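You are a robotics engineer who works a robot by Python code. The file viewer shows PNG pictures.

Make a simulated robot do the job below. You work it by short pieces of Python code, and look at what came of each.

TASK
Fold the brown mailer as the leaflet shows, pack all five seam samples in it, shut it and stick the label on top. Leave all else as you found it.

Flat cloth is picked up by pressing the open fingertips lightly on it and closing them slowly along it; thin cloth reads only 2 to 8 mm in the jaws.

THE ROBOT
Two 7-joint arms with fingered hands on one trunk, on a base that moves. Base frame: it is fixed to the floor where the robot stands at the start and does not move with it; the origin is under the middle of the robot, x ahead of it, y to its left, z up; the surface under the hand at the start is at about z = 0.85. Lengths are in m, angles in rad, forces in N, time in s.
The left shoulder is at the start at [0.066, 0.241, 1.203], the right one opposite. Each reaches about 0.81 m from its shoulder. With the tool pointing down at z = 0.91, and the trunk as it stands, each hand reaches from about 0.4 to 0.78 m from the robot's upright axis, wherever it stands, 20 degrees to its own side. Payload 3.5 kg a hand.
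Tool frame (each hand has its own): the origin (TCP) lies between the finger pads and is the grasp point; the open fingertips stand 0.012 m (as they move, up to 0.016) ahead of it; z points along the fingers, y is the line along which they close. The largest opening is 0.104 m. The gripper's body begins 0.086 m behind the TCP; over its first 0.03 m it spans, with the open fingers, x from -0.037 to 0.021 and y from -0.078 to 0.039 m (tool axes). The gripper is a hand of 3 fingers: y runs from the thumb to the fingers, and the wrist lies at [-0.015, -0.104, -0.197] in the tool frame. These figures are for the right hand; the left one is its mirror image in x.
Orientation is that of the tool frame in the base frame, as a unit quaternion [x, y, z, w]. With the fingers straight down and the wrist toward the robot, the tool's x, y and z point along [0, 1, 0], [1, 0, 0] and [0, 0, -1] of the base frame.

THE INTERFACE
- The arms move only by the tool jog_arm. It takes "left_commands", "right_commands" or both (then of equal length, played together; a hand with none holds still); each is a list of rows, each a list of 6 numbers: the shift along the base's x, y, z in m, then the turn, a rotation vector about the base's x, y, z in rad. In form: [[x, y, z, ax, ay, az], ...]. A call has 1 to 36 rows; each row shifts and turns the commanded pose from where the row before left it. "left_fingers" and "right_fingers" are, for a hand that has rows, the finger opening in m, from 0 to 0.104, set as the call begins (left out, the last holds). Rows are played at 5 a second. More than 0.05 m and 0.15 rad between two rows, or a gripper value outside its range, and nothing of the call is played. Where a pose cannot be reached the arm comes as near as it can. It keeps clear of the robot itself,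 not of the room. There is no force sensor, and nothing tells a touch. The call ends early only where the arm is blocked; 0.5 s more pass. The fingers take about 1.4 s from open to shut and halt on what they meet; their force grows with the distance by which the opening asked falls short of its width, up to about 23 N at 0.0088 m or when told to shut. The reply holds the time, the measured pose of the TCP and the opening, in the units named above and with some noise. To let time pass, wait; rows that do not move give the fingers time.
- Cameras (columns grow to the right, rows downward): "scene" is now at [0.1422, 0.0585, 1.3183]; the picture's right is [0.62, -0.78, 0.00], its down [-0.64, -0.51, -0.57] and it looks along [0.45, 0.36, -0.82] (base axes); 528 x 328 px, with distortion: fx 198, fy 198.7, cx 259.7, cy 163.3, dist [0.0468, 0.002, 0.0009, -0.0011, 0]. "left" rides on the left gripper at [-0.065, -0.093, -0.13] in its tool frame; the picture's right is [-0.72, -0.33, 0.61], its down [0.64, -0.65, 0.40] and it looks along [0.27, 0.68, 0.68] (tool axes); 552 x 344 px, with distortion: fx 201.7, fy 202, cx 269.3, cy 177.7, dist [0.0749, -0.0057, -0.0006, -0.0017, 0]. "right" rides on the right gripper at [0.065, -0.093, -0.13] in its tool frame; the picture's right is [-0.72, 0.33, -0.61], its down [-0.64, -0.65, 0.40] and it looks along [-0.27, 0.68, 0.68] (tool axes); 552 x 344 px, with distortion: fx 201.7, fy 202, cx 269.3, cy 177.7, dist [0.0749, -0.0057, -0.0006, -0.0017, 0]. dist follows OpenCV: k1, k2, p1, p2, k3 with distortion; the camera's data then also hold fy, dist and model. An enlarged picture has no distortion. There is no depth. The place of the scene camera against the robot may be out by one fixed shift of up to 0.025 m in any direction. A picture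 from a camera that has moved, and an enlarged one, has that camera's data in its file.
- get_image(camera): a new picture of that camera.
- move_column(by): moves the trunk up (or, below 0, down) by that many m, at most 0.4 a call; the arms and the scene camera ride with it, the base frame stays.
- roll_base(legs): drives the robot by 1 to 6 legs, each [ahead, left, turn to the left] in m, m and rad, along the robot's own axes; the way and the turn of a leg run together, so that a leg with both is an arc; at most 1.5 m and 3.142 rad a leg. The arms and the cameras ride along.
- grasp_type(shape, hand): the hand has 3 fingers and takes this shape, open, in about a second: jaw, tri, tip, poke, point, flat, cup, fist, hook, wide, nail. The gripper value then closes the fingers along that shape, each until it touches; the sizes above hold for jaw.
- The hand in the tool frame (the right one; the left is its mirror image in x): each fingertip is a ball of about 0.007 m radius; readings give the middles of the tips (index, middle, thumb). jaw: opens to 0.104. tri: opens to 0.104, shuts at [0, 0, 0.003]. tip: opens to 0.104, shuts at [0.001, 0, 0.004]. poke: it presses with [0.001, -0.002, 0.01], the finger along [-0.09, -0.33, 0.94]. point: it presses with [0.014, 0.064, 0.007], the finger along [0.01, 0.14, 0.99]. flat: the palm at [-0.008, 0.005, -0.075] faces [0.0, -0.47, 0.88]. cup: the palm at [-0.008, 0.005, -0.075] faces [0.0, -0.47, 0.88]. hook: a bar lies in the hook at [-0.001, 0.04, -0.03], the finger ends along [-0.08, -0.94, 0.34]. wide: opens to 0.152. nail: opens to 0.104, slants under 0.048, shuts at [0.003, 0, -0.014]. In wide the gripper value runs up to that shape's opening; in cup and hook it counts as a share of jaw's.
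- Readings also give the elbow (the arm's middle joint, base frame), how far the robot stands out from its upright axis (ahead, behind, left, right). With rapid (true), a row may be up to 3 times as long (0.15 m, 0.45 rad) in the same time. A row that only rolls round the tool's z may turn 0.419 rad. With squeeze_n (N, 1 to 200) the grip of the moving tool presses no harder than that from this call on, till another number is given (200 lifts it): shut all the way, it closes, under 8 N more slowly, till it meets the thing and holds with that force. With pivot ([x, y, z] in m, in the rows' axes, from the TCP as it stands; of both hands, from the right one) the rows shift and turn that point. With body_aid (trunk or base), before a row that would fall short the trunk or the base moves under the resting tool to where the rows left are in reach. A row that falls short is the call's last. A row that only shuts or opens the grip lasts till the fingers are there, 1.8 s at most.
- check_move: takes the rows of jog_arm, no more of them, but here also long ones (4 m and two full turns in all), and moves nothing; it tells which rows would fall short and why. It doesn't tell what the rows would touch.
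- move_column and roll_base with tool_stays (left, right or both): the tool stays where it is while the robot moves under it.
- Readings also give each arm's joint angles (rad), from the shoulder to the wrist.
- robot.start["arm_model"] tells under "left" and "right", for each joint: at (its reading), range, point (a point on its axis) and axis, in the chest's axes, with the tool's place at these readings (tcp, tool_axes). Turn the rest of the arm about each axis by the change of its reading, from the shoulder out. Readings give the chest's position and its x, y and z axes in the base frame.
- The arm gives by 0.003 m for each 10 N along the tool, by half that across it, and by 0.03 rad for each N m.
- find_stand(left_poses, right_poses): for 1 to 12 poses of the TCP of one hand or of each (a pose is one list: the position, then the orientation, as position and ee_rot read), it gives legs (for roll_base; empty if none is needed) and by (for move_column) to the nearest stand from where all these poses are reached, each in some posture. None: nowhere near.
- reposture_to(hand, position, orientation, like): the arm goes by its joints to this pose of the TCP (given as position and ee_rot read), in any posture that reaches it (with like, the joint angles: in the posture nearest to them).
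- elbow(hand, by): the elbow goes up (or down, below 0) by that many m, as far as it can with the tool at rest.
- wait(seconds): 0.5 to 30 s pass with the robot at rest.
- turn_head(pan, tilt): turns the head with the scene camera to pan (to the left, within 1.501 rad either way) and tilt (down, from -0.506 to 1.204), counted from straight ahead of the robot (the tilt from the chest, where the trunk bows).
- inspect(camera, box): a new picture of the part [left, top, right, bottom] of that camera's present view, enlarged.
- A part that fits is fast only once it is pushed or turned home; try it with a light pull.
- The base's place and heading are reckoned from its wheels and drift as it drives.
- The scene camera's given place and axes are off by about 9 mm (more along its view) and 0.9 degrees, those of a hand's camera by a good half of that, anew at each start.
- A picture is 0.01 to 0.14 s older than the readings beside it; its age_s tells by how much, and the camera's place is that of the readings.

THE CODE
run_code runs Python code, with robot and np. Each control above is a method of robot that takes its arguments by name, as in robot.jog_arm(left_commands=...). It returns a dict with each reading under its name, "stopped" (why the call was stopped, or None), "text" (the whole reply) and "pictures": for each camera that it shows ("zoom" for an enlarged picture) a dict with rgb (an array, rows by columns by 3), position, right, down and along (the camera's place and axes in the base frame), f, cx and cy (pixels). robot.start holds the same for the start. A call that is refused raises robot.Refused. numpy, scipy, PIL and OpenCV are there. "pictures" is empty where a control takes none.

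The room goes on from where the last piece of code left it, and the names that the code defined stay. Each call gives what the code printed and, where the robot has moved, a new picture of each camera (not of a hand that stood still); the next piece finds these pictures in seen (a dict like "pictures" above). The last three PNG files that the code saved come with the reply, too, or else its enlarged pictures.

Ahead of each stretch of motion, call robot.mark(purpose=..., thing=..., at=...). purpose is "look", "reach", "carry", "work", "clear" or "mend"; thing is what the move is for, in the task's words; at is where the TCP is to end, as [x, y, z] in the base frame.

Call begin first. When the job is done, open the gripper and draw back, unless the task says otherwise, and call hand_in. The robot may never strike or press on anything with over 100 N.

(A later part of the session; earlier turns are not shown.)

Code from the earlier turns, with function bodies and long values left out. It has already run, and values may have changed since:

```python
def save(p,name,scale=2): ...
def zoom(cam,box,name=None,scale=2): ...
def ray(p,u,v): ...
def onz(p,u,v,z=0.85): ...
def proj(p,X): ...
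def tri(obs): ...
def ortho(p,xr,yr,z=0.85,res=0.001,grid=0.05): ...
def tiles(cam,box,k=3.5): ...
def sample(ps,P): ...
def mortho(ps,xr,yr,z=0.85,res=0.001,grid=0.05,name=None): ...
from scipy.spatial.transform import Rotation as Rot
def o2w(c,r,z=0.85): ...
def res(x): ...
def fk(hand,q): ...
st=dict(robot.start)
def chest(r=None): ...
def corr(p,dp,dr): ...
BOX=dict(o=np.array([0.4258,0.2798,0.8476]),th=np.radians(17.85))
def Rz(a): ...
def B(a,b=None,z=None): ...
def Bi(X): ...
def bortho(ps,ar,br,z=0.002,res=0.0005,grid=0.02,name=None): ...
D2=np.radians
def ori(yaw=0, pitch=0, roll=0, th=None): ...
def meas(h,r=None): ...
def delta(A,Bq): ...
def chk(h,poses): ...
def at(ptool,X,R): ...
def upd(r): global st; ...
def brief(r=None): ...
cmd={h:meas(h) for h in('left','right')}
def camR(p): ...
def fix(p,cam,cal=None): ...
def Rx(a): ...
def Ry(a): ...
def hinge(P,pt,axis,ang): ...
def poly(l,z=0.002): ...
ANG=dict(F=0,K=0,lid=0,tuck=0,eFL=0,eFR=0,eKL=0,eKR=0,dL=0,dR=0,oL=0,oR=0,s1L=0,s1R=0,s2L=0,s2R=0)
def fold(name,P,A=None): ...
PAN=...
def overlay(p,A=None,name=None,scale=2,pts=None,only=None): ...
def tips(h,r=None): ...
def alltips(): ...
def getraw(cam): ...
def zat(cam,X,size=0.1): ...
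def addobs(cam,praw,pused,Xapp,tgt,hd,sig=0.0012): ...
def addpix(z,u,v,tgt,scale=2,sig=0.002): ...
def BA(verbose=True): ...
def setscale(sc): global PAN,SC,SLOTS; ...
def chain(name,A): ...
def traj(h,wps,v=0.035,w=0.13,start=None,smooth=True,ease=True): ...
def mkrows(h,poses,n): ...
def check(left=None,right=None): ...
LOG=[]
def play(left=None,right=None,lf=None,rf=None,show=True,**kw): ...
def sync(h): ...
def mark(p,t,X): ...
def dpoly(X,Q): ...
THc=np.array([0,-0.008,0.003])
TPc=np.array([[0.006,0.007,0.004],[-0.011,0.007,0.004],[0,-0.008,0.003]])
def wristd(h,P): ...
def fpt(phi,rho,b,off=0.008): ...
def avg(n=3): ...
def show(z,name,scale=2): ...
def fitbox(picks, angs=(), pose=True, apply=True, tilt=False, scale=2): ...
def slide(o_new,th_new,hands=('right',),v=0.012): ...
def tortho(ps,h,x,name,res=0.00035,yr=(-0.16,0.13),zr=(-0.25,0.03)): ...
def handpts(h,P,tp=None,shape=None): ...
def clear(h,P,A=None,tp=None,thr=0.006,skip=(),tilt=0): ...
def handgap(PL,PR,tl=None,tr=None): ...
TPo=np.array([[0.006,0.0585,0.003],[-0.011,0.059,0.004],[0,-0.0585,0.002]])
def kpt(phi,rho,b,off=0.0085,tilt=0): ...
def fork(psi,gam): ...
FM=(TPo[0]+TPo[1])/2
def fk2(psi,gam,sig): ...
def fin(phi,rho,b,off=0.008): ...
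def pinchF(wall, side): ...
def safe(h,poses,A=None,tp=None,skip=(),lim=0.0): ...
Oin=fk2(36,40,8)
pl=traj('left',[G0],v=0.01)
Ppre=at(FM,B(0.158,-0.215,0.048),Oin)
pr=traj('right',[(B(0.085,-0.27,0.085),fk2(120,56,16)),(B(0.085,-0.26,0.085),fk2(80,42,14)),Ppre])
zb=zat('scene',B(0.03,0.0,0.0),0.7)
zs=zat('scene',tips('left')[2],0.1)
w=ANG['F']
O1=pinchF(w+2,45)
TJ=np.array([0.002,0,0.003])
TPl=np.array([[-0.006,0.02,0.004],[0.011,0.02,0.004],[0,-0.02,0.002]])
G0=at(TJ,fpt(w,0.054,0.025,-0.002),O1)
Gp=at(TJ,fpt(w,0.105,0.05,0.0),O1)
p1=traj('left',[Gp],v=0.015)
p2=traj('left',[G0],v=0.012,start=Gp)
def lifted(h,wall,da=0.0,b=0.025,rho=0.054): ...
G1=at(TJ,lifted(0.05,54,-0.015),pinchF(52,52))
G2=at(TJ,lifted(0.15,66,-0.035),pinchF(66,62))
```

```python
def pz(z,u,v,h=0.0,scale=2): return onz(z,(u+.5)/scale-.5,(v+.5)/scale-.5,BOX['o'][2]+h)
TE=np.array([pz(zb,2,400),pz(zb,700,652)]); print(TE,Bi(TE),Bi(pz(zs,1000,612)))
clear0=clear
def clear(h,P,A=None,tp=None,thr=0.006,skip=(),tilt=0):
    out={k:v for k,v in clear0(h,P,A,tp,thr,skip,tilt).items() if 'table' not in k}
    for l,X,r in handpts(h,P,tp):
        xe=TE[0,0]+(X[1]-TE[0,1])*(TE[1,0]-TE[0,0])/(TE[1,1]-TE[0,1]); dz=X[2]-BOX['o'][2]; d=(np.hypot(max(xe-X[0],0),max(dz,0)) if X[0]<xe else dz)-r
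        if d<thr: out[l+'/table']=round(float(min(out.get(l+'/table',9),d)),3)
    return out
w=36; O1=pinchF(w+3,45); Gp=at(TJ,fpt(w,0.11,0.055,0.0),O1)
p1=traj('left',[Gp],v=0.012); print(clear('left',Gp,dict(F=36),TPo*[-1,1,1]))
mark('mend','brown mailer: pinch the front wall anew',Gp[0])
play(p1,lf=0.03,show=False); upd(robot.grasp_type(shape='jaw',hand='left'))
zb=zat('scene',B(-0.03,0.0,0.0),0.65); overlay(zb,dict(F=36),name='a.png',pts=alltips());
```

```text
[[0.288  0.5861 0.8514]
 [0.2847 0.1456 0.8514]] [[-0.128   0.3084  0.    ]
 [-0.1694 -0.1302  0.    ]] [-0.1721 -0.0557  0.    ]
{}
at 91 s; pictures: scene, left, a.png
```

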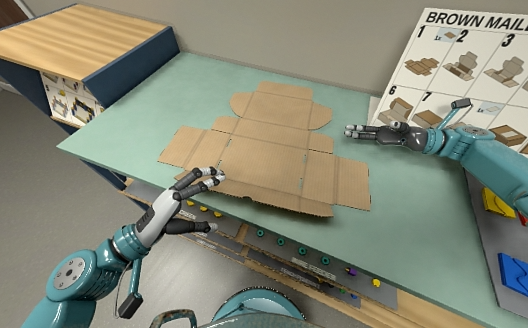

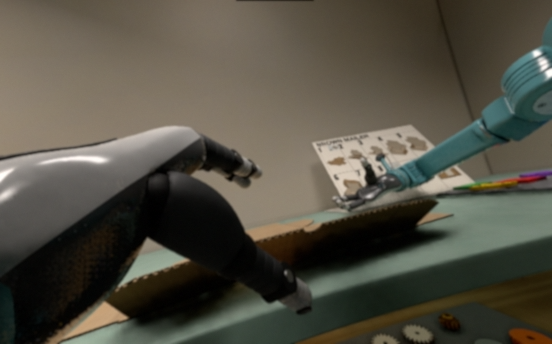

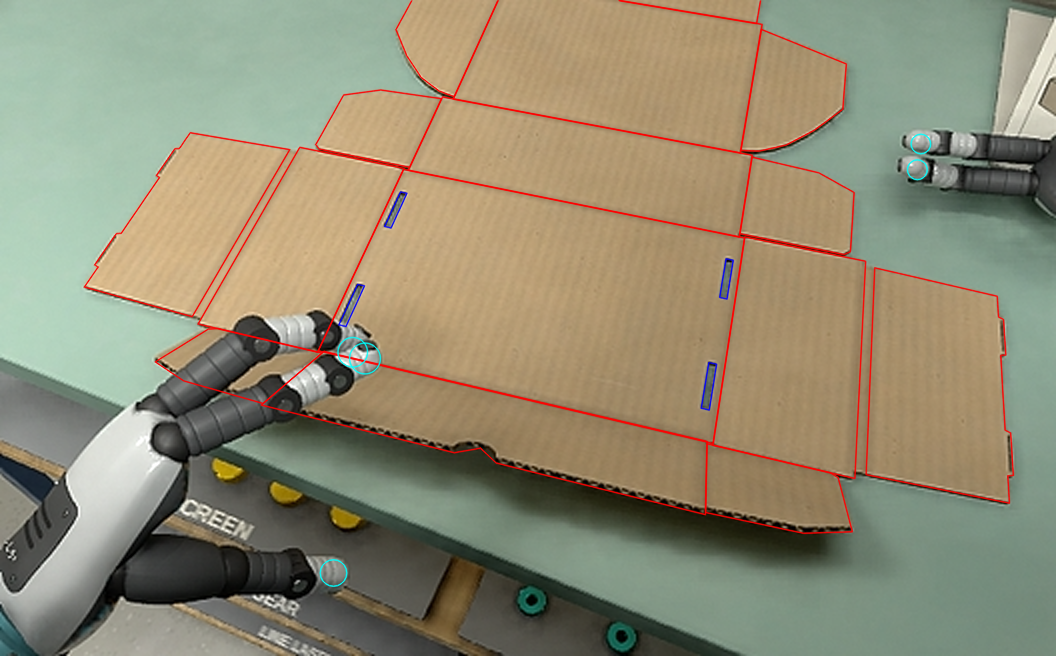

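```python
ANG['F']=w=37
G0=at(TJ,fpt(w,0.055,0.025,-0.001),O1)
p2=traj('left',[at(TJ,fpt(w,0.095,0.048,0.0),O1),G0],v=[0.003,0.012],smooth=False)
TPl=np.array([[-0.006,0.018,0.004],[0.011,0.018,0.004],[0,-0.018,0.002]])
print([clear('left',P,None,TPl) for P in p2[-4:]],len(p2))
mark('reach','brown mailer: pinch the front wall',G0[0])
play(p2,lf=0.021,squeeze_n=200); play([cmd['left']],lf=0.0,squeeze_n=10); print(st['left_fingertips'])
zs=zat('scene',tips('left')[2],0.2); overlay(zs,name='a.png',pts=tips('left'))
zl=zat('left',tips('left')[2],0.15); overlay(zl,name='b.png',pts=tips('left'));
```

```text
[{}, {}, {}, {}] 11
left box [-0.1229  0.0252  0.0375] err [-0.0002 -0.0005  0.0004] rot [-0.0012 -0.0046 -0.0007] w 0.0225 jaw q [-0.278, 0.218, -0.18, 2.0, 1.916, -0.616, -1.293]
    tips [[-0.1129, 0.0185, 0.0517], [-0.1036, 0.0306, 0.0445], [-0.1332, 0.0224, 0.0218]] elbow [-0.5676  0.1734  0.0718]
right box [ 0.1098 -0.2484  0.0882] err [ 0.0005 -0.0025 -0.0011] rot [-0.003   0.0008  0.0044] w 0.0953 jaw q [0.805, 0.703, -0.66, 0.73, 2.461, -1.496, 0.628]
    tips [[0.1414, -0.2139, 0.0508], [0.1263, -0.2147, 0.0427], [0.0819, -0.2794, 0.1301]] elbow [-0.1372 -0.4639  0.1804]
stopped None t 94.7
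left box [-0.123   0.0252  0.0374] err [-0.0003 -0.0005  0.0003] rot [-0.0012 -0.0046 -0.0007] w 0.0001 jaw q [-0.278, 0.218, -0.178, 2.0, 1.915, -0.616, -1.292]
    tips [[-0.122, 0.0183, 0.0403], [-0.1125, 0.0309, 0.0343], [-0.1269, 0.0231, 0.0289]] elbow [-0.5657  0.1707  0.071 ]
right box [ 0.1099 -0.2484  0.0881] err [ 0.0006 -0.0025 -0.0012] rot [-0.003   0.0008  0.0044] w 0.0953 jaw q [0.805, 0.703, -0.66, 0.73, 2.461, -1.496, 0.628]
    tips [[0.1415, -0.2139, 0.0507], [0.1264, -0.2147, 0.0426], [0.082, -0.2794, 0.13]] elbow [-0.1372 -0.4639  0.1804]
stopped None t 96.5
[[-0.0056, 0.0029, 0.0042], [0.0112, 0.0042, 0.0031], [0.0001, -0.0091, 0.0031]]
at 99 s; pictures: scene, left, a.png, b.png
```

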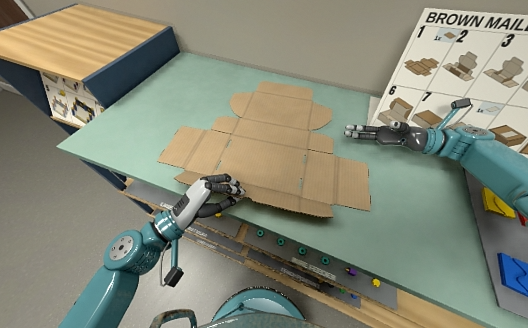

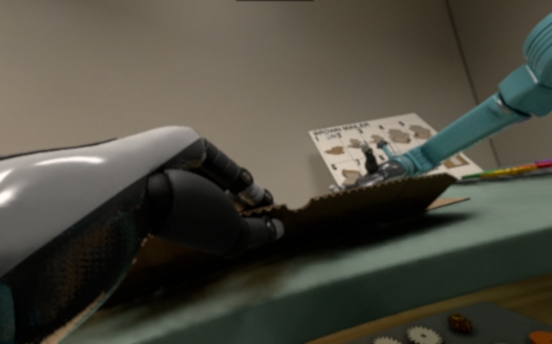

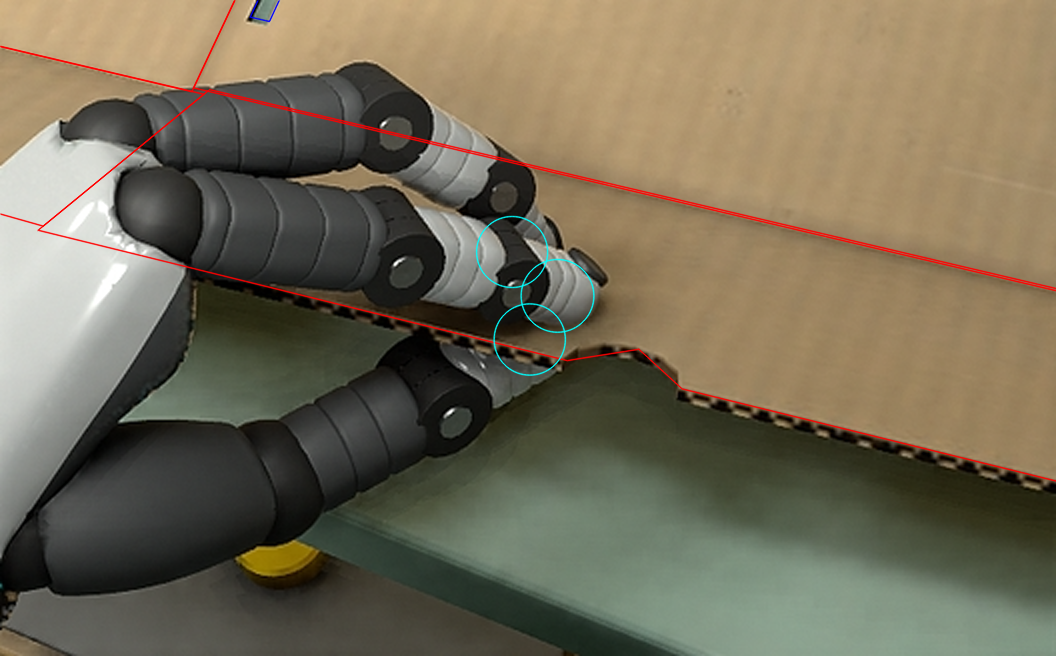

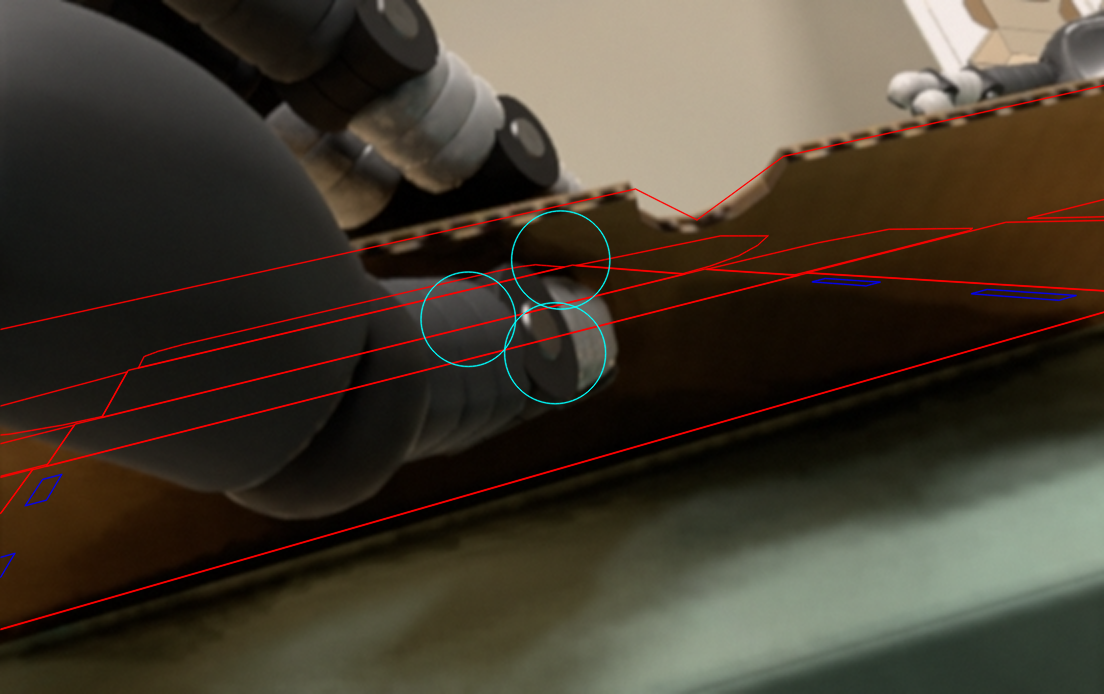

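```python
G1=at(TJ,lifted(0.05,52,-0.015),pinchF(50,50)); G2=at(TJ,lifted(0.15,66,-0.035),pinchF(64,58))
pl=traj('left',[G1,G2],v=0.018,w=0.06); print(round(wristd('left',G2),3))
if check(pl):
    mark('carry','brown mailer: lift its front',G2[0]); play(pl)
    zb=zat('scene',B(0.05,0.0,0.08),0.7); show(zb,'a.png')
    zr=zat('right',B(0.15,-0.12,0.05),0.5); show(zr,'b.png')
```

```text
0.258
left: every row is in reach
left box [-0.1103  0.0286  0.2019] err [-0.0005  0.0021 -0.0004] rot [ 0.0029 -0.0037  0.0007] w 0.0 jaw q [0.145, 0.482, -0.197, 2.438, 1.105, -0.86, 0.503]
    tips [[-0.1079, 0.0221, 0.2071], [-0.1016, 0.032, 0.1938], [-0.1183, 0.0264, 0.1976]] elbow [-0.4614  0.2746  0.0826]
right box [ 0.1099 -0.2484  0.0881] err [ 0.0006 -0.0025 -0.0012] rot [-0.003   0.0008  0.0044] w 0.0953 jaw q [0.805, 0.705, -0.66, 0.733, 2.461, -1.496, 0.628]
    tips [[0.1415, -0.2139, 0.0507], [0.1264, -0.2147, 0.0426], [0.082, -0.2794, 0.13]] elbow [-0.1347 -0.4665  0.1783]
stopped None t 104.3
at 107 s; pictures: scene, left, a.png, b.png
```

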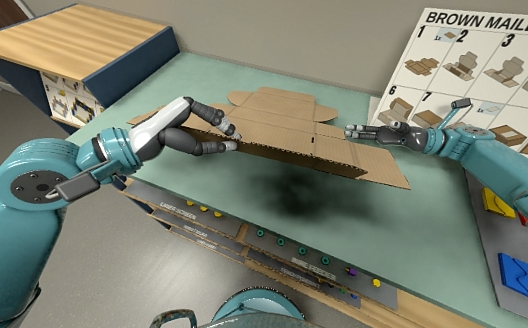

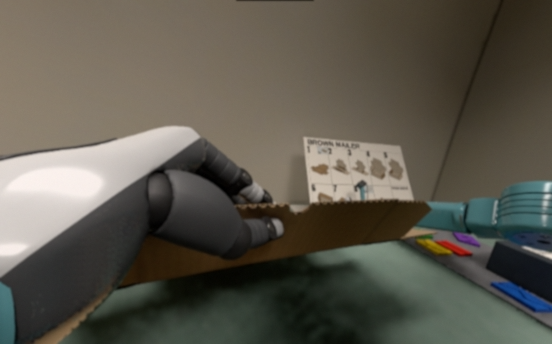

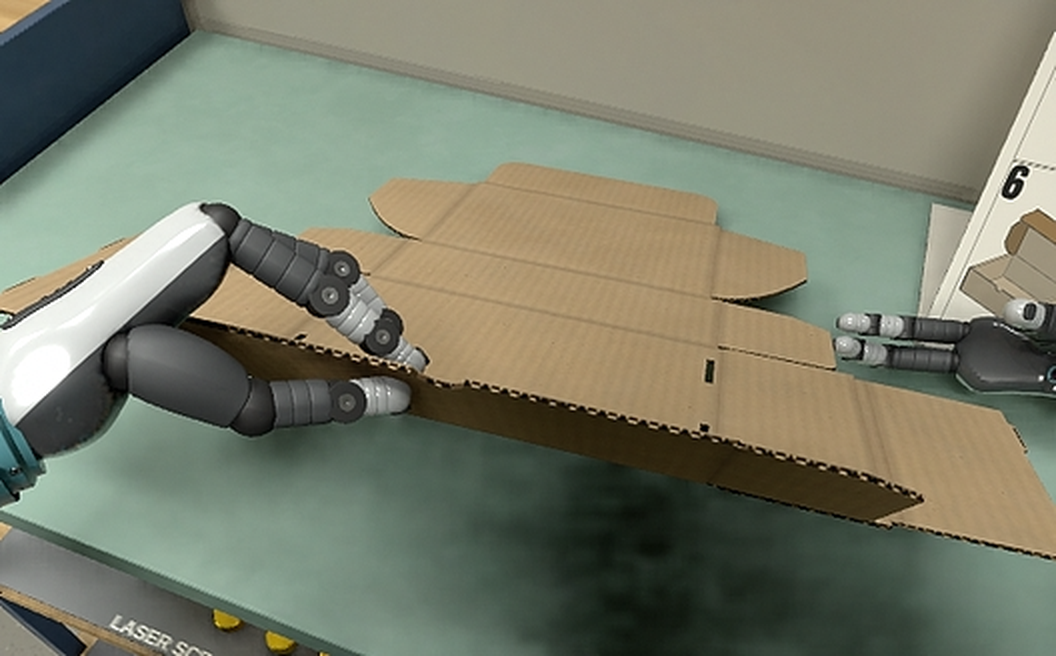

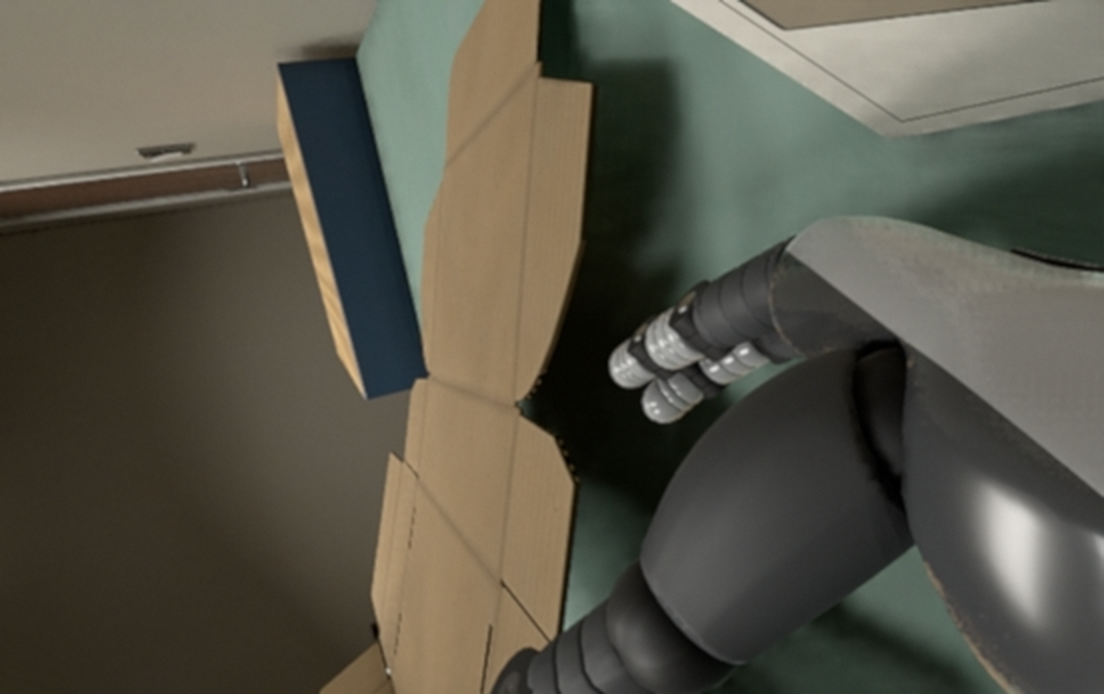

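```python
def T2(*o): 
    X,e=tri([(z,(u+.5)/2-.5,(v+.5)/2-.5) for z,u,v in o]); return Bi(X).round(4),e
for n,o in dict(droot=((zb,712,298),(zr,517,405)),ear=((zb,827,336),(zr,576,480)),d2=((zb,806,281),(zr,584,243)),d1=((zb,806,253),(zr,592,84)),cut=((zb,718,347),(zr,502,582))).items(): print(n,T2(*o))
pk=[(zb,712,298,'lid',158,-108),(zr,517,405,'lid',158,-108),(zb,827,336,'eKR',138,-189),(zr,576,480,'eKR',138,-189),(zb,806,281,'dR',221,-177),(zr,584,243,'dR',221,-177),(zb,806,253,'dR',274,-177),(zr,592,84,'dR',274,-177),(zb,718,347,'base',79,-116.5),(zr,502,582,'base',79,-116.5),(zb,369,200,'dL',221,177),(zb,386,179,'dL',274,177),(zb,709,371,'base',40.8,-112.6),(zb,1001,410,'iR',71.5,-281.5),(zb,922,499,'eFR',-138,-189)]
xx=fitbox(pk,['K','lid','F'],tilt=True,apply=False)
```

```text
droot (array([ 0.1263, -0.1128,  0.0664]), [0.0003, 0.0003])
ear (array([ 0.1057, -0.1898,  0.0712]), [0.0013, 0.0013])
d2 (array([ 0.1852, -0.1813,  0.0472]), [0.0004, 0.0004])
d1 (array([ 0.2368, -0.1841,  0.033 ]), [0.0007, 0.0007])
cut (array([ 0.0525, -0.1179,  0.0929]), [0.0001, 0.0001])
move [-0.0188 -0.0016] turn -1.11 [ 0.1163 -0.0042  0.3414] {'K': -1.2, 'lid': 4.5, 'F': 49.0} res mm [1.7 1.3 2.5 0.7 0.8 0.7 2.2 2.5 0.4 0.8 1.5 4.  1.5 0.7 0.9]
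at 107 s; pictures: none, as the robot has not moved
```

```python
def clearT(h,P,x,A,tp):
    T=lambda Q: np.r_[x[:2],0]+(Rot.from_rotvec([x[4],x[5],0]).apply(Q)+[0,0,x[3]])@Rz(x[2]).T
    out={}
    for l,X,r in handpts(h,P,tp):
        for k,v in PAN.items():
            d=dpoly(Bi(X),T(fold(k,v,A)))-r-0.001
            if d<0.008: out[l+'/'+k]=round(float(min(out.get(l+'/'+k,9),d)),3)
        if Bi(X)[2]-r<0.012: out[l+'/table']=round(float(min(out.get(l+'/table',9),Bi(X)[2]-r)),3)
    return out
Al=dict(K=-1.2,lid=4.5,F=49)
for a_,b_,z_,ps_,g_ in((0.125,-0.10,0.044,36,40),(0.115,-0.10,0.046,36,40),(0.115,-0.10,0.046,25,42),(0.115,-0.105,0.046,25,45),(0.11,-0.105,0.048,15,42)):
    P=at(FM,B(a_,b_,z_),fk2(ps_,g_,6)); print(a_,b_,ps_,g_,clearT('right',P,xx,Al,TPo),chk('right',[P])[:120])
TPcl=TPc*[-1,1,1]; TPhl=np.array([[-0.006,0.027,0.004],[0.011,0.027,0.004],[0,-0.027,0.002]])
for yaw,pit,rol,tp,pt in((-45,20,0,TPcl,THc),(-30,15,0,TPcl,THc),(-60,10,15,TPcl,THc),(-45,0,0,TPhl,np.array([0,0,.003])),(-70,0,25,TPhl,np.array([0,0,.003])),(-85,0,35,TPhl,np.array([0,0,.003]))):
    P=at(pt,B(-0.04,-0.04,0.01),ori(yaw,pit,rol)); print(yaw,pit,rol,[(K,{k:v for k,v in clear('left',P,dict(K=K,F=45),tp,thr=0.003).items() if 'base' not in k and 'table' not in k}) for K in(125,135,142)])
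```

```text
0.125 -0.1 36 40 {'thenar/eKR': 0.005, 'finger/lid': 0.007, 'finger/dR': 0.006} every row is in reach
0.115 -0.1 36 40 {'thumb/eKR': 0.007, 'thenar/eKR': 0.005, 'finger/lid': 0.007, 'finger/dR': 0.007} every row is in reach
0.115 -0.1 25 42 {'thenar/eKR': 0.006, 'finger/table': 0.011} every row is in reach
0.115 -0.105 25 45 {'finger/table': 0.007, 'palm/table': 0.008, 'wrist/table': 0.002} every row is in reach
0.11 -0.105 15 42 {} every row is in reach
-45 20 0 [(125, {}), (135, {'finger/lid': -0.009, 'palm/lid': -0.007, 'wrist/lid': -0.002, 'wrist/tuck': -0.006}), (142, {'finger/lid': -0.011, 'palm/lid': -0.018, 'palm/tuck': 0.002, 'wrist/lid': -0.029, 'wrist/tuck': -0.039})]
-30 15 0 [(125, {}), (135, {'finger/lid': -0.011, 'palm/lid': -0.01, 'wrist/lid': 0.001, 'wrist/tuck': -0.004}), (142, {'finger/lid': -0.008, 'palm/lid': -0.018, 'palm/tuck': -0.004, 'wrist/lid': -0.022, 'wrist/tuck': -0.04})]
-60 10 15 [(125, {}), (135, {'finger/lid': -0.001, 'palm/lid': -0.001, 'wrist/lid': -0.016, 'wrist/tuck': -0.028}), (142, {'finger/lid': -0.008, 'palm/lid': -0.018, 'palm/tuck': -0.004, 'wrist/lid': -0.028, 'wrist/tuck': -0.029})]
-45 0 0 [(125, {'wrist/lid': -0.004, 'wrist/tuck': -0.017}), (135, {'finger/lid': -0.01, 'palm/lid': -0.022, 'wrist/lid': -0.031, 'wrist/tuck': -0.031}), (142, {'thenar/lid': -0.01, 'finger/lid': -0.008, 'palm/lid': -0.01, 'wrist/lid': -0.004, 'wrist/tuck': -0.004, 'cam/tuck': -0.003})]
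-70 0 25 [(125, {}), (135, {'palm/lid': 0.003, 'wrist/lid': -0.009, 'wrist/tuck': -0.028}), (142, {'finger/lid': -0.005, 'palm/lid': -0.021, 'palm/tuck': -0.008, 'wrist/lid': -0.019, 'wrist/tuck': -0.031})]
-85 0 35 [(125, {}), (135, {'wrist/tuck': -0.011}), (142, {'palm/lid': -0.01, 'palm/tuck': -0.006, 'wrist/lid': -0.018, 'wrist/tuck': -0.039})]
at 112 s; pictures: scene
```

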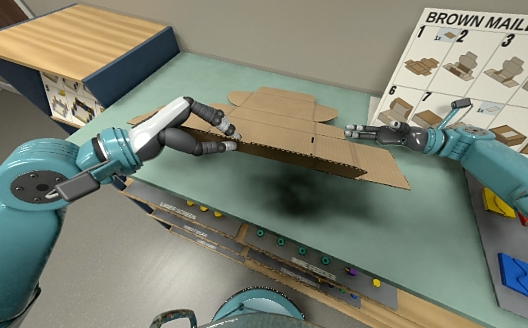

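```python
Oin=fk2(30,41,6)
pr=traj('right',[at(FM,B(0.120,-0.19,0.045),Oin),at(FM,B(0.115,-0.10,0.046),Oin)],v=0.018)
Od=Rz(BOX['th'])@Rx(D2(-7))@Rz(-BOX['th'])@pinchF(52,50)
pl=traj('left',[at(TJ,B(-0.125,0.025,0.088),Od)],v=0.015,w=0.05)
print([clearT('right',P,xx,Al,TPo) for P in pr])
if check(pl,pr):
    mark('reach','brown mailer: under the back wall',pr[-1][0]); play(right=pr,show=False)
    mark('carry','brown mailer: lower it onto the right fingers',pl[-1][0]); play(pl)
    zb=zat('scene',B(0.05,0.0,0.05),0.75); show(zb,'a.png')
    zr=zat('right',B(0.15,-0.02,0.05),0.6); show(zr,'b.png')
```

```text
[{}, {'finger/table': 0.012}, {'finger/table': 0.012}, {'finger/table': 0.012}, {'finger/table': 0.012}, {}, {}, {'thenar/eKR': 0.005}]
left: every row is in reach
right: every row is in reach
left box [-0.1267  0.0274  0.0907] err [0.0004 0.0011 0.0001] rot [-0.0017  0.      0.0039] w 0.0 jaw q [-0.192, 0.478, -0.29, 2.185, 1.698, -0.417, -0.576]
    tips [[-0.1259, 0.0214, 0.0949], [-0.1168, 0.0306, 0.0843], [-0.1333, 0.0248, 0.0828]] elbow [-0.5517  0.2498  0.0845]
right box [ 0.0971 -0.1381  0.0868] err [ 0.0009 -0.001  -0.001 ] rot [ 0.0018 -0.0003  0.0045] w 0.0949 jaw q [0.73, 0.555, -0.62, 0.939, 2.384, -1.269, 0.803]
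    tips [[0.1218, -0.1011, 0.0511], [0.1085, -0.1017, 0.0418], [0.0739, -0.1717, 0.1296]] elbow [-0.1465 -0.4286  0.1442]
stopped None t 119.2
at 122 s; pictures: scene, right, left, a.png, b.png
```

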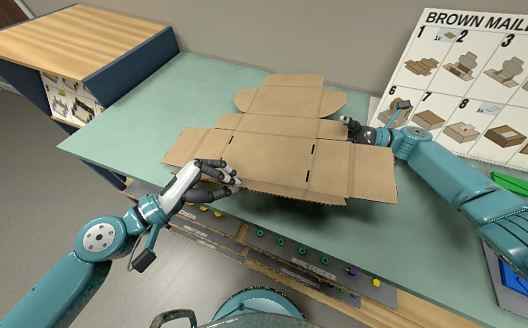

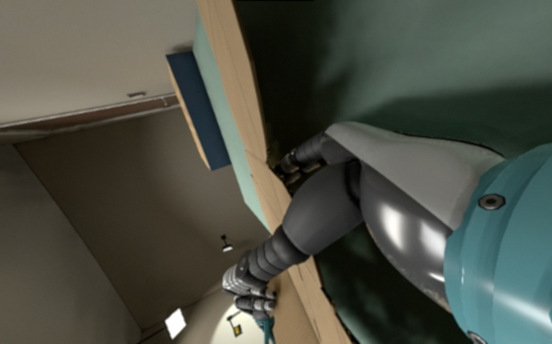

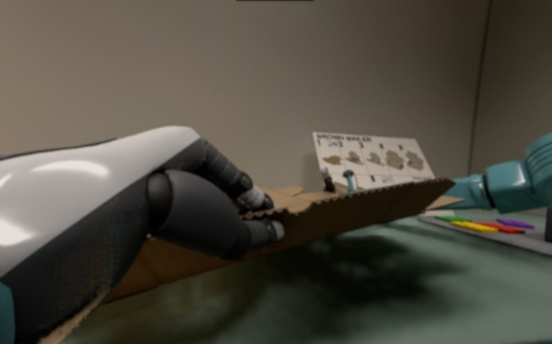

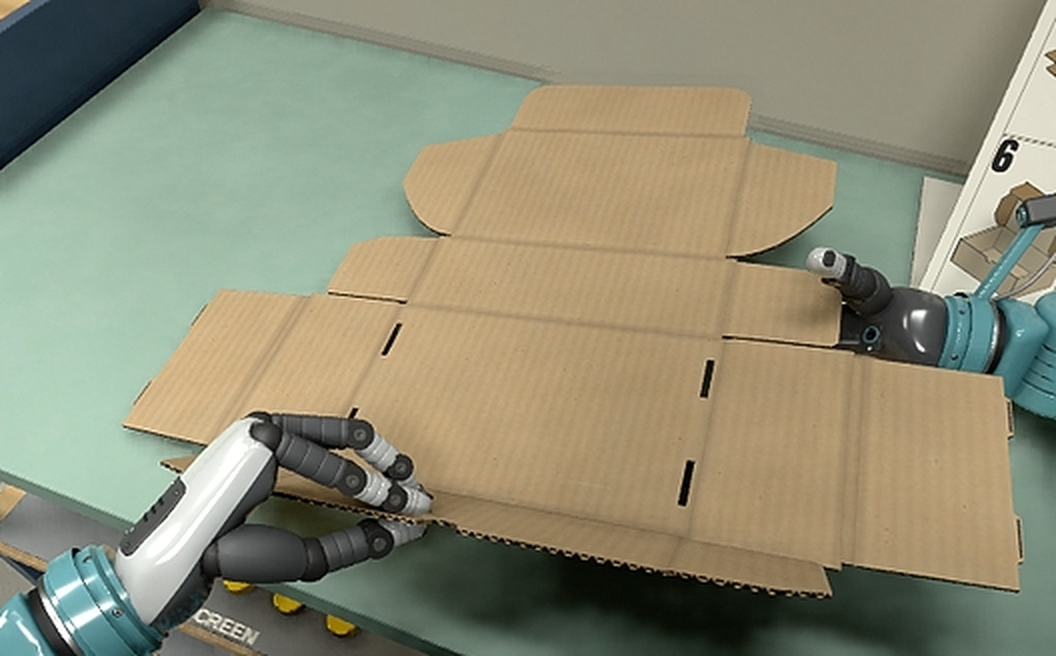

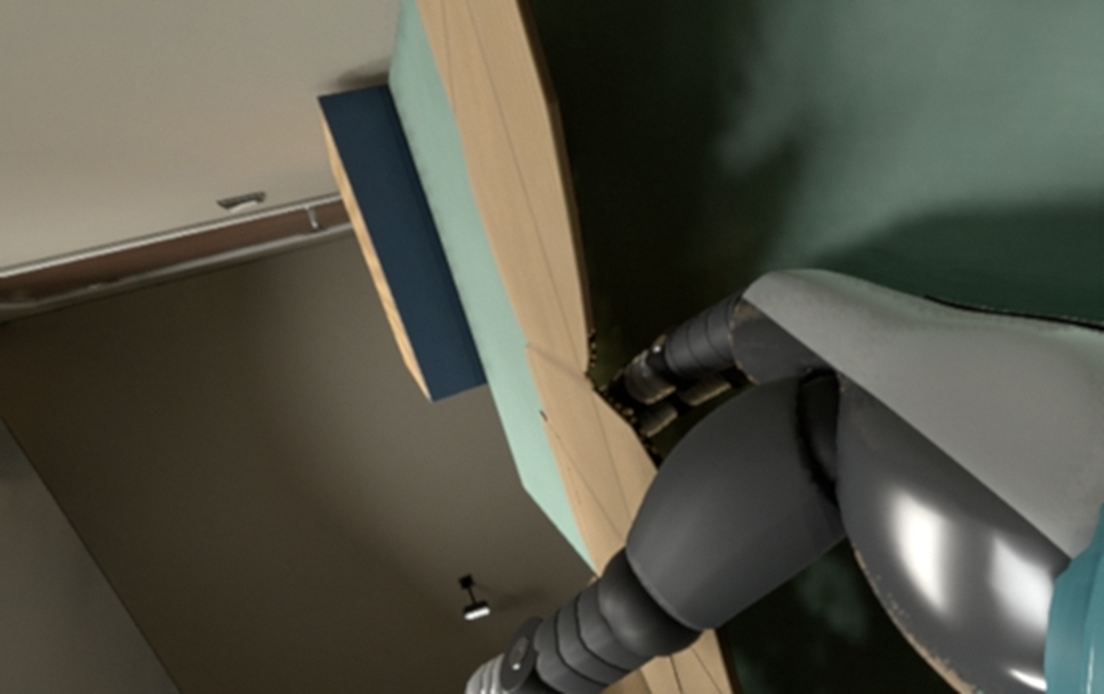

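```python
pk=[(zb,707,378,'base',40.8,-112.6),(zb,686,483,'base',-40.8,-112.6),(zb,391,339,'base',40.8,112.6),(zb,727,256,'lid',158,-108),(zr,588,374,'lid',158,-108),(zb,450,235,'lid',158,108),(zb,836,162,'dR',274,-177),(zb,833,206,'dR',221,-177),(zb,403,185,'dL',221,177),(zb,418,147,'dL',274,177),(zb,1003,378,'iR',71.5,-281.5),(zb,1018,591,'iR',-71.5,-281.5),(zb,123,425,'iL',-71.5,281.5),(zb,219,290,'iL',71.5,281.5),(zb,831,596,'eFR',-138,-189),(zb,161,462,'eFL',-138,189)]
xx=fitbox(pk,['K','lid','F','oL','oR'],tilt=True,apply=False)
T=lambda Q,x=xx: np.r_[x[:2],0]+(Rot.from_rotvec([x[4],x[5],0]).apply(Q)+[0,0,x[3]])@Rz(x[2]).T
print(T(PAN['base']),T(np.array([[-.07,.278,0],[.07,.278,0],[.25,.175,0],[.37,.1,0]])))
```

```text
move [-0.0135 -0.0105] turn -2.38 [ 0.0478 -0.1665 -0.0096] {'K': -0.9, 'lid': 2.7, 'F': 47.7, 'oL': -0.0, 'oR': -0.8} res mm [0.2 0.8 0.9 2.3 2.2 1.5 0.7 1.6 2.1 3.7 1.4 0.3 1.2 0.9 1.1 1. ]
[[-0.095  -0.124   0.0687]
 [ 0.0582 -0.1302  0.0701]
 [ 0.0681  0.1037  0.0308]
 [-0.0851  0.1099  0.0293]] [[-0.0718  0.2663  0.001 ]
 [ 0.0681  0.2606  0.0023]
 [ 0.2436  0.1518  0.0211]
 [ 0.3604  0.073   0.0347]]
at 122 s; pictures: none, as the robot has not moved
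```

```python
BOX['o']=B(-0.0150,-0.0125,0); BOX['th']+=D2(-2.38); ANG['F']=48
P0=cmd['left']; up=Rz(BOX['th'])@np.array([-np.cos(D2(48)),0.25,np.sin(D2(48))])
OLh=ori(-78,0,24); LM=np.array([0.002,0,0.003])
p1=traj('left',[(P0[0]+up*0.045,P0[1])],v=0.012); p1=[P0]*2+p1
p2=traj('left',[at(LM,B(-0.095,0.0,0.135),ori(-65,8,22)),at(LM,B(-0.04,-0.028,0.085),OLh)],start=p1[-1],v=0.025)
p3=traj('left',[at(LM,B(-0.036,-0.032,0.03),OLh),at(LM,B(-0.036,-0.032,0.004),OLh)],start=p2[-1],v=[0.009,0.005])
xx2=xx.copy(); xx2[:3]=[0.0015,0.002,0]
print([round(wristd('left',P),2) for P in p1+p2],[clearT('left',P,xx2,dict(F=48),TPhl) for P in p2])
if check(p1+p2+p3):
    mark('reach','brown mailer: base panel',p2[-1][0]); play(p1+p2,lf=0.04,squeeze_n=200,show=False)
    mark('work','brown mailer: press the base flat',p3[-1][0]); play(p3)
    zb=zat('scene',B(0.05,0.0,0.08),0.7); overlay(zb,dict(K=48),name='a.png',pts=alltips())
    zr=zat('right',B(0.15,-0.02,0.05),0.6); overlay(zr,dict(K=48),name='b.png',pts=alltips())
```

```text
[0.32, 0.32, 0.31, 0.3, 0.29, 0.28, 0.28, 0.27, 0.27, 0.26, 0.25, 0.25, 0.24, 0.24, 0.24, 0.24, 0.24, 0.25, 0.26, 0.27, 0.3, 0.33, 0.34] [{}, {}, {}, {}, {}, {}, {}, {}, {}, {}, {}, {}, {}, {}, {}, {}]
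left: every row is in reach
left box [-0.0384 -0.0364  0.0218] err [ 0.0006 -0.0037  0.0159] rot [-0.0331 -0.0165 -0.0056] w 0.0401 jaw q [0.75, 0.358, -1.035, 1.981, 0.728, -1.141, -0.578]
    tips [[-0.0363, -0.0615, 0.0177], [-0.0218, -0.0606, 0.0241], [-0.0427, -0.0095, 0.0176]] elbow [-0.3042  0.2609  0.1231]
right box [ 0.1168 -0.1208  0.0863] err [ 0.0006 -0.001  -0.0015] rot [-0.0064 -0.0013  0.0005] w 0.0955 jaw q [0.726, 0.559, -0.621, 0.946, 2.381, -1.26, 0.806]
    tips [[0.1377, -0.0868, 0.0555], [0.1269, -0.0844, 0.041], [0.0949, -0.1551, 0.1301]] elbow [-0.1135 -0.4234  0.1473]
stopped None t 134.1
at 137 s; pictures: scene, left, a.png, b.png
```

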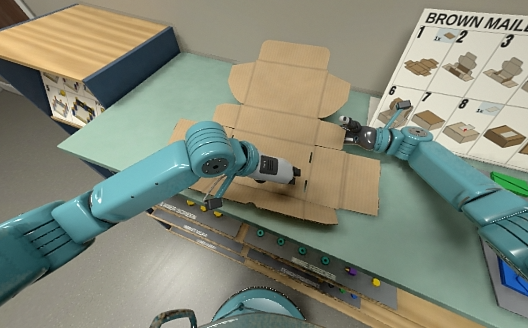

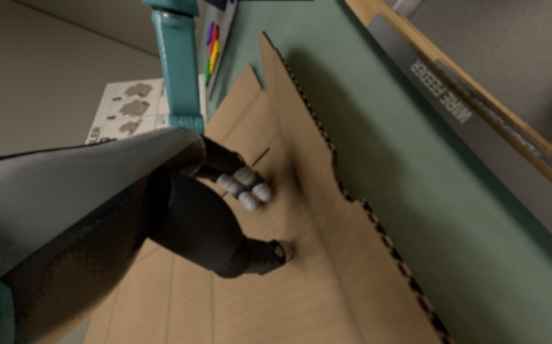

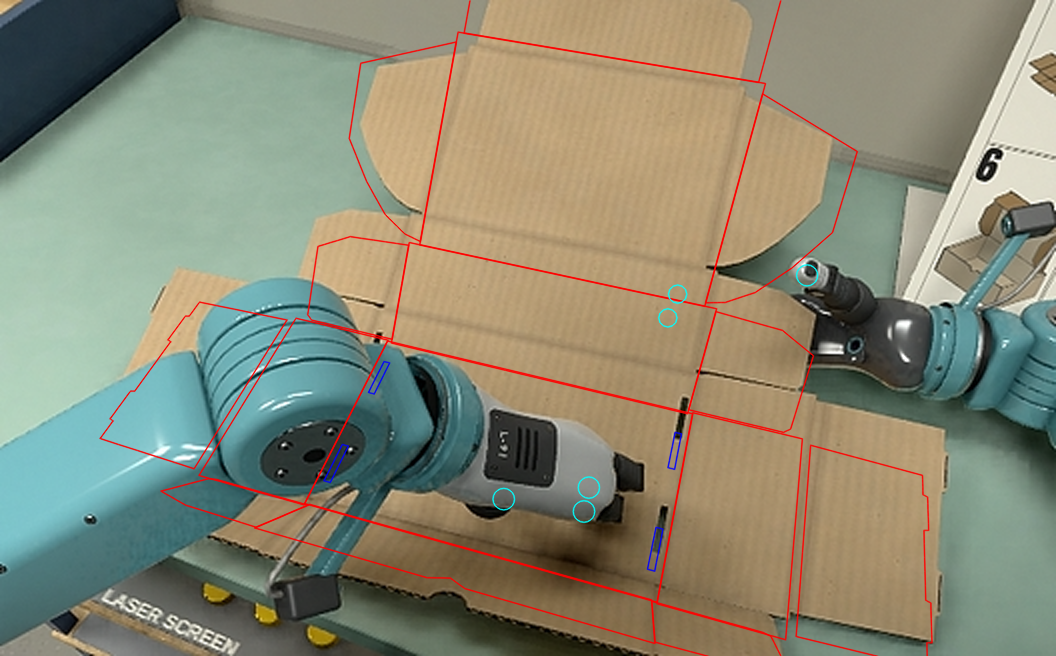

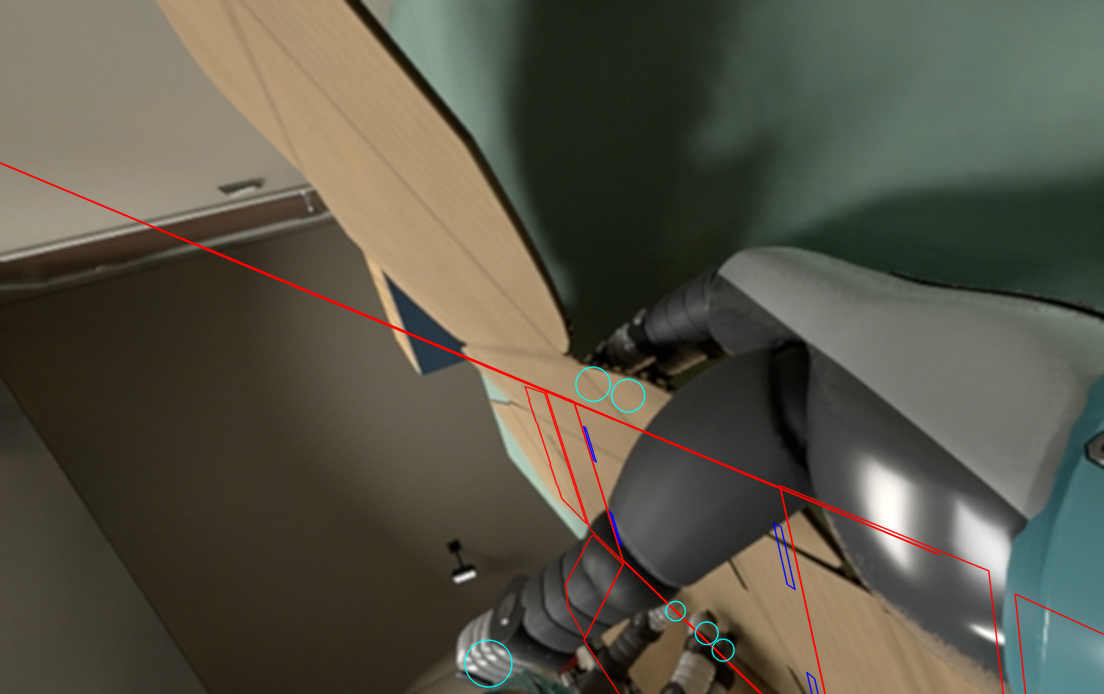

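```python
pk=[(zb,682,417,'base',40.8,-112.6),(zb,661,527,'base',-40.8,-112.6),(zb,707,267,'lid',158,-108),(zr,567,350,'lid',158,-108),(zb,421,212,'lid',158,108),(zb,832,139,'dR',274,-177),(zb,822,198,'dR',221,-177),(zb,361,123,'dL',221,177),(zb,377,67,'dL',274,177),(zb,944,430,'iR',71.5,-281.5),(zb,932,643,'iR',-71.5,-281.5),(zb,178,269,'iL',71.5,281.5),(zb,697,371,'base',79,-116.5),(zb,383,305,'base',79,116.5),(zr,471,137,'dR',221,-177)]
xx=fitbox(pk,['K','lid'],tilt=True,apply=False)
T=lambda Q,x=xx: np.r_[x[:2],0]+(Rot.from_rotvec([x[4],x[5],0]).apply(Q)+[0,0,x[3]])@Rz(x[2]).T
print(T(PAN['base']),T(fold('K',PAN['K'],dict(K=xx[6])))); print(LOG[-1])
```

```text
move [0.006  0.0004] turn 1.72 [ 0.0202  0.0026 -0.2338] {'K': 8.0, 'lid': 4.2} res mm [0.8 0.6 0.7 1.9 1.5 0.5 4.4 1.3 1.6 0.5 0.7 1.  1.4 1.  0.8]
[[-0.0654 -0.1205  0.0041]
 [ 0.0837 -0.116   0.0396]
 [ 0.0765  0.1212  0.0402]
 [-0.0726  0.1168  0.0047]] [[ 0.0834 -0.1126  0.0395]
 [ 0.1552 -0.1105  0.0677]
 [ 0.1482  0.1199  0.0683]
 [ 0.0764  0.1178  0.0402]]
clock: 134.1
left_position: [0.3917, 0.2381, 0.8732]
left_ee_rot: [0.969, 0.125, 0.213, -0.009]
left_width: 0.0401
left_shape: jaw
left_fingertips: [[-0.0049, 0.0248, 0.0033], [0.0108, 0.0271, 0.0035], [-0.0003, -0.0273, 0.0034]]
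left_joint angles: [0.75, 0.358, -1.035, 1.981, 0.728, -1.141, -0.578]
left_elbow: [0.1127, 0.5231, 0.9745]
right_position: [0.5505, 0.1608, 0.9377]
right_ee_rot: [-0.438, -0.261, -0.057, 0.859]
right_width: 0.0955
right_shape: jaw
right_fingertips: [[0.0058, 0.0498, 0.0048], [-0.0105, 0.0579, 0.0036], [-0.0002, -0.0598, 0.0016]]
right_joint angles: [0.726, 0.559, -0.621, 0.946, 2.381, -1.26, 0.806]
right_elbow: [0.3341, -0.1519, 0.9987]
left joints allow a turn about the tool's z of: [3.491, -1.222]
trunk travel left (down, up): [-0.3, 0.454]
robot x, y, heading: [-0.0184, 0.1355, 0.336]
stands out: [0.591, 0.24, 0.391, 0.459]
chest position: [0.0274, 0.1532, 1.2071]
chest axes: [[0.9365, 0.3271, -0.1262], [-0.3298, 0.9441, -0.0002], [0.1191, 0.0418, 0.992]]
head pan, tilt: [-0.002, 0.949]
at 137 s; pictures: none, as the robot has not moved
```

```python
OLh=ori(-80,0,14)
p1=traj('left',[at(LM,B(-0.036,-0.032,0.019),cmd['left'][1]),at(LM,B(0.025,-0.032,0.036),OLh),at(LM,B(0.027,-0.032,0.022),OLh)],v=[0.008,0.015,0.004],smooth=False)
mark('work','brown mailer: press the base flat near the back crease',B(0.027,-0.032,0.007)); play(p1)
def give(h): return ((meas(h)[0]-cmd[h][0])@Rz(BOX['th']))
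z_=0.022
while give('left')[2]<0.009 and z_>0.0045:
    z_=max(z_-0.006,0.004); play([at(LM,B(0.027,-0.032,z_+0.003),OLh),at(LM,B(0.027,-0.032,z_),OLh)],show=False); print(round(z_,4),give('left'),Bi(tips('left'))[:,2])
brief(); print(st['right_fingertips'])
zb=zat('scene',B(0.05,0.0,0.08),0.7); overlay(zb,dict(K=45),name='a.png',pts=alltips())
zr=zat('right',B(0.15,-0.02,0.05),0.6); overlay(zr,dict(K=45),name='b.png',pts=alltips());
```

```text
left box [ 0.0245 -0.0342  0.0333] err [ 0.0001 -0.0018  0.0089] rot [-0.0143 -0.0068 -0.0013] w 0.0386 jaw q [0.955, 0.201, -0.974, 1.576, 1.047, -1.222, -0.759]
    tips [[0.0245, -0.0596, 0.0285], [0.0405, -0.0571, 0.0338], [0.0204, -0.0073, 0.0295]] elbow [-0.2455  0.2335  0.1626]
right box [ 0.1186 -0.1208  0.0841] err [ 0.0024 -0.001  -0.0037] rot [-0.0082  0.      0.0038] w 0.0949 jaw q [0.733, 0.555, -0.623, 0.929, 2.379, -1.272, 0.799]
    tips [[0.14, -0.0852, 0.0511], [0.1285, -0.0844, 0.0387], [0.0969, -0.1551, 0.128]] elbow [-0.1129 -0.4215  0.1494]
stopped None t 140.5
0.016 [ 0.0003 -0.0006  0.0126] [0.0275 0.0312 0.027 ]
left box [ 0.0247 -0.033   0.031 ] err [ 0.0003 -0.0006  0.0126] rot [-0.0196 -0.0131 -0.0041] w 0.0404 jaw q [0.949, 0.202, -0.974, 1.571, 1.047, -1.211, -0.768]
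    tips [[0.0242, -0.0602, 0.0275], [0.0399, -0.0581, 0.0312], [0.0206, -0.0061, 0.027]] elbow [-0.2433  0.2335  0.1602]
right box [ 0.1194 -0.1226  0.0836] err [ 0.0032 -0.0028 -0.0042] rot [-0.0175 -0.001   0.0041] w 0.0956 jaw q [0.731, 0.559, -0.625, 0.934, 2.375, -1.267, 0.805]
    tips [[0.1417, -0.0871, 0.0488], [0.1294, -0.0867, 0.0379], [0.0977, -0.1565, 0.1278]] elbow [-0.1118 -0.422   0.1503]
stopped None t 141.9
[[0.0055, 0.0541, 0.0039], [-0.0105, 0.0579, 0.0036], [-0.0002, -0.0598, 0.0016]]
at 145 s; pictures: scene, left, a.png, b.png
```

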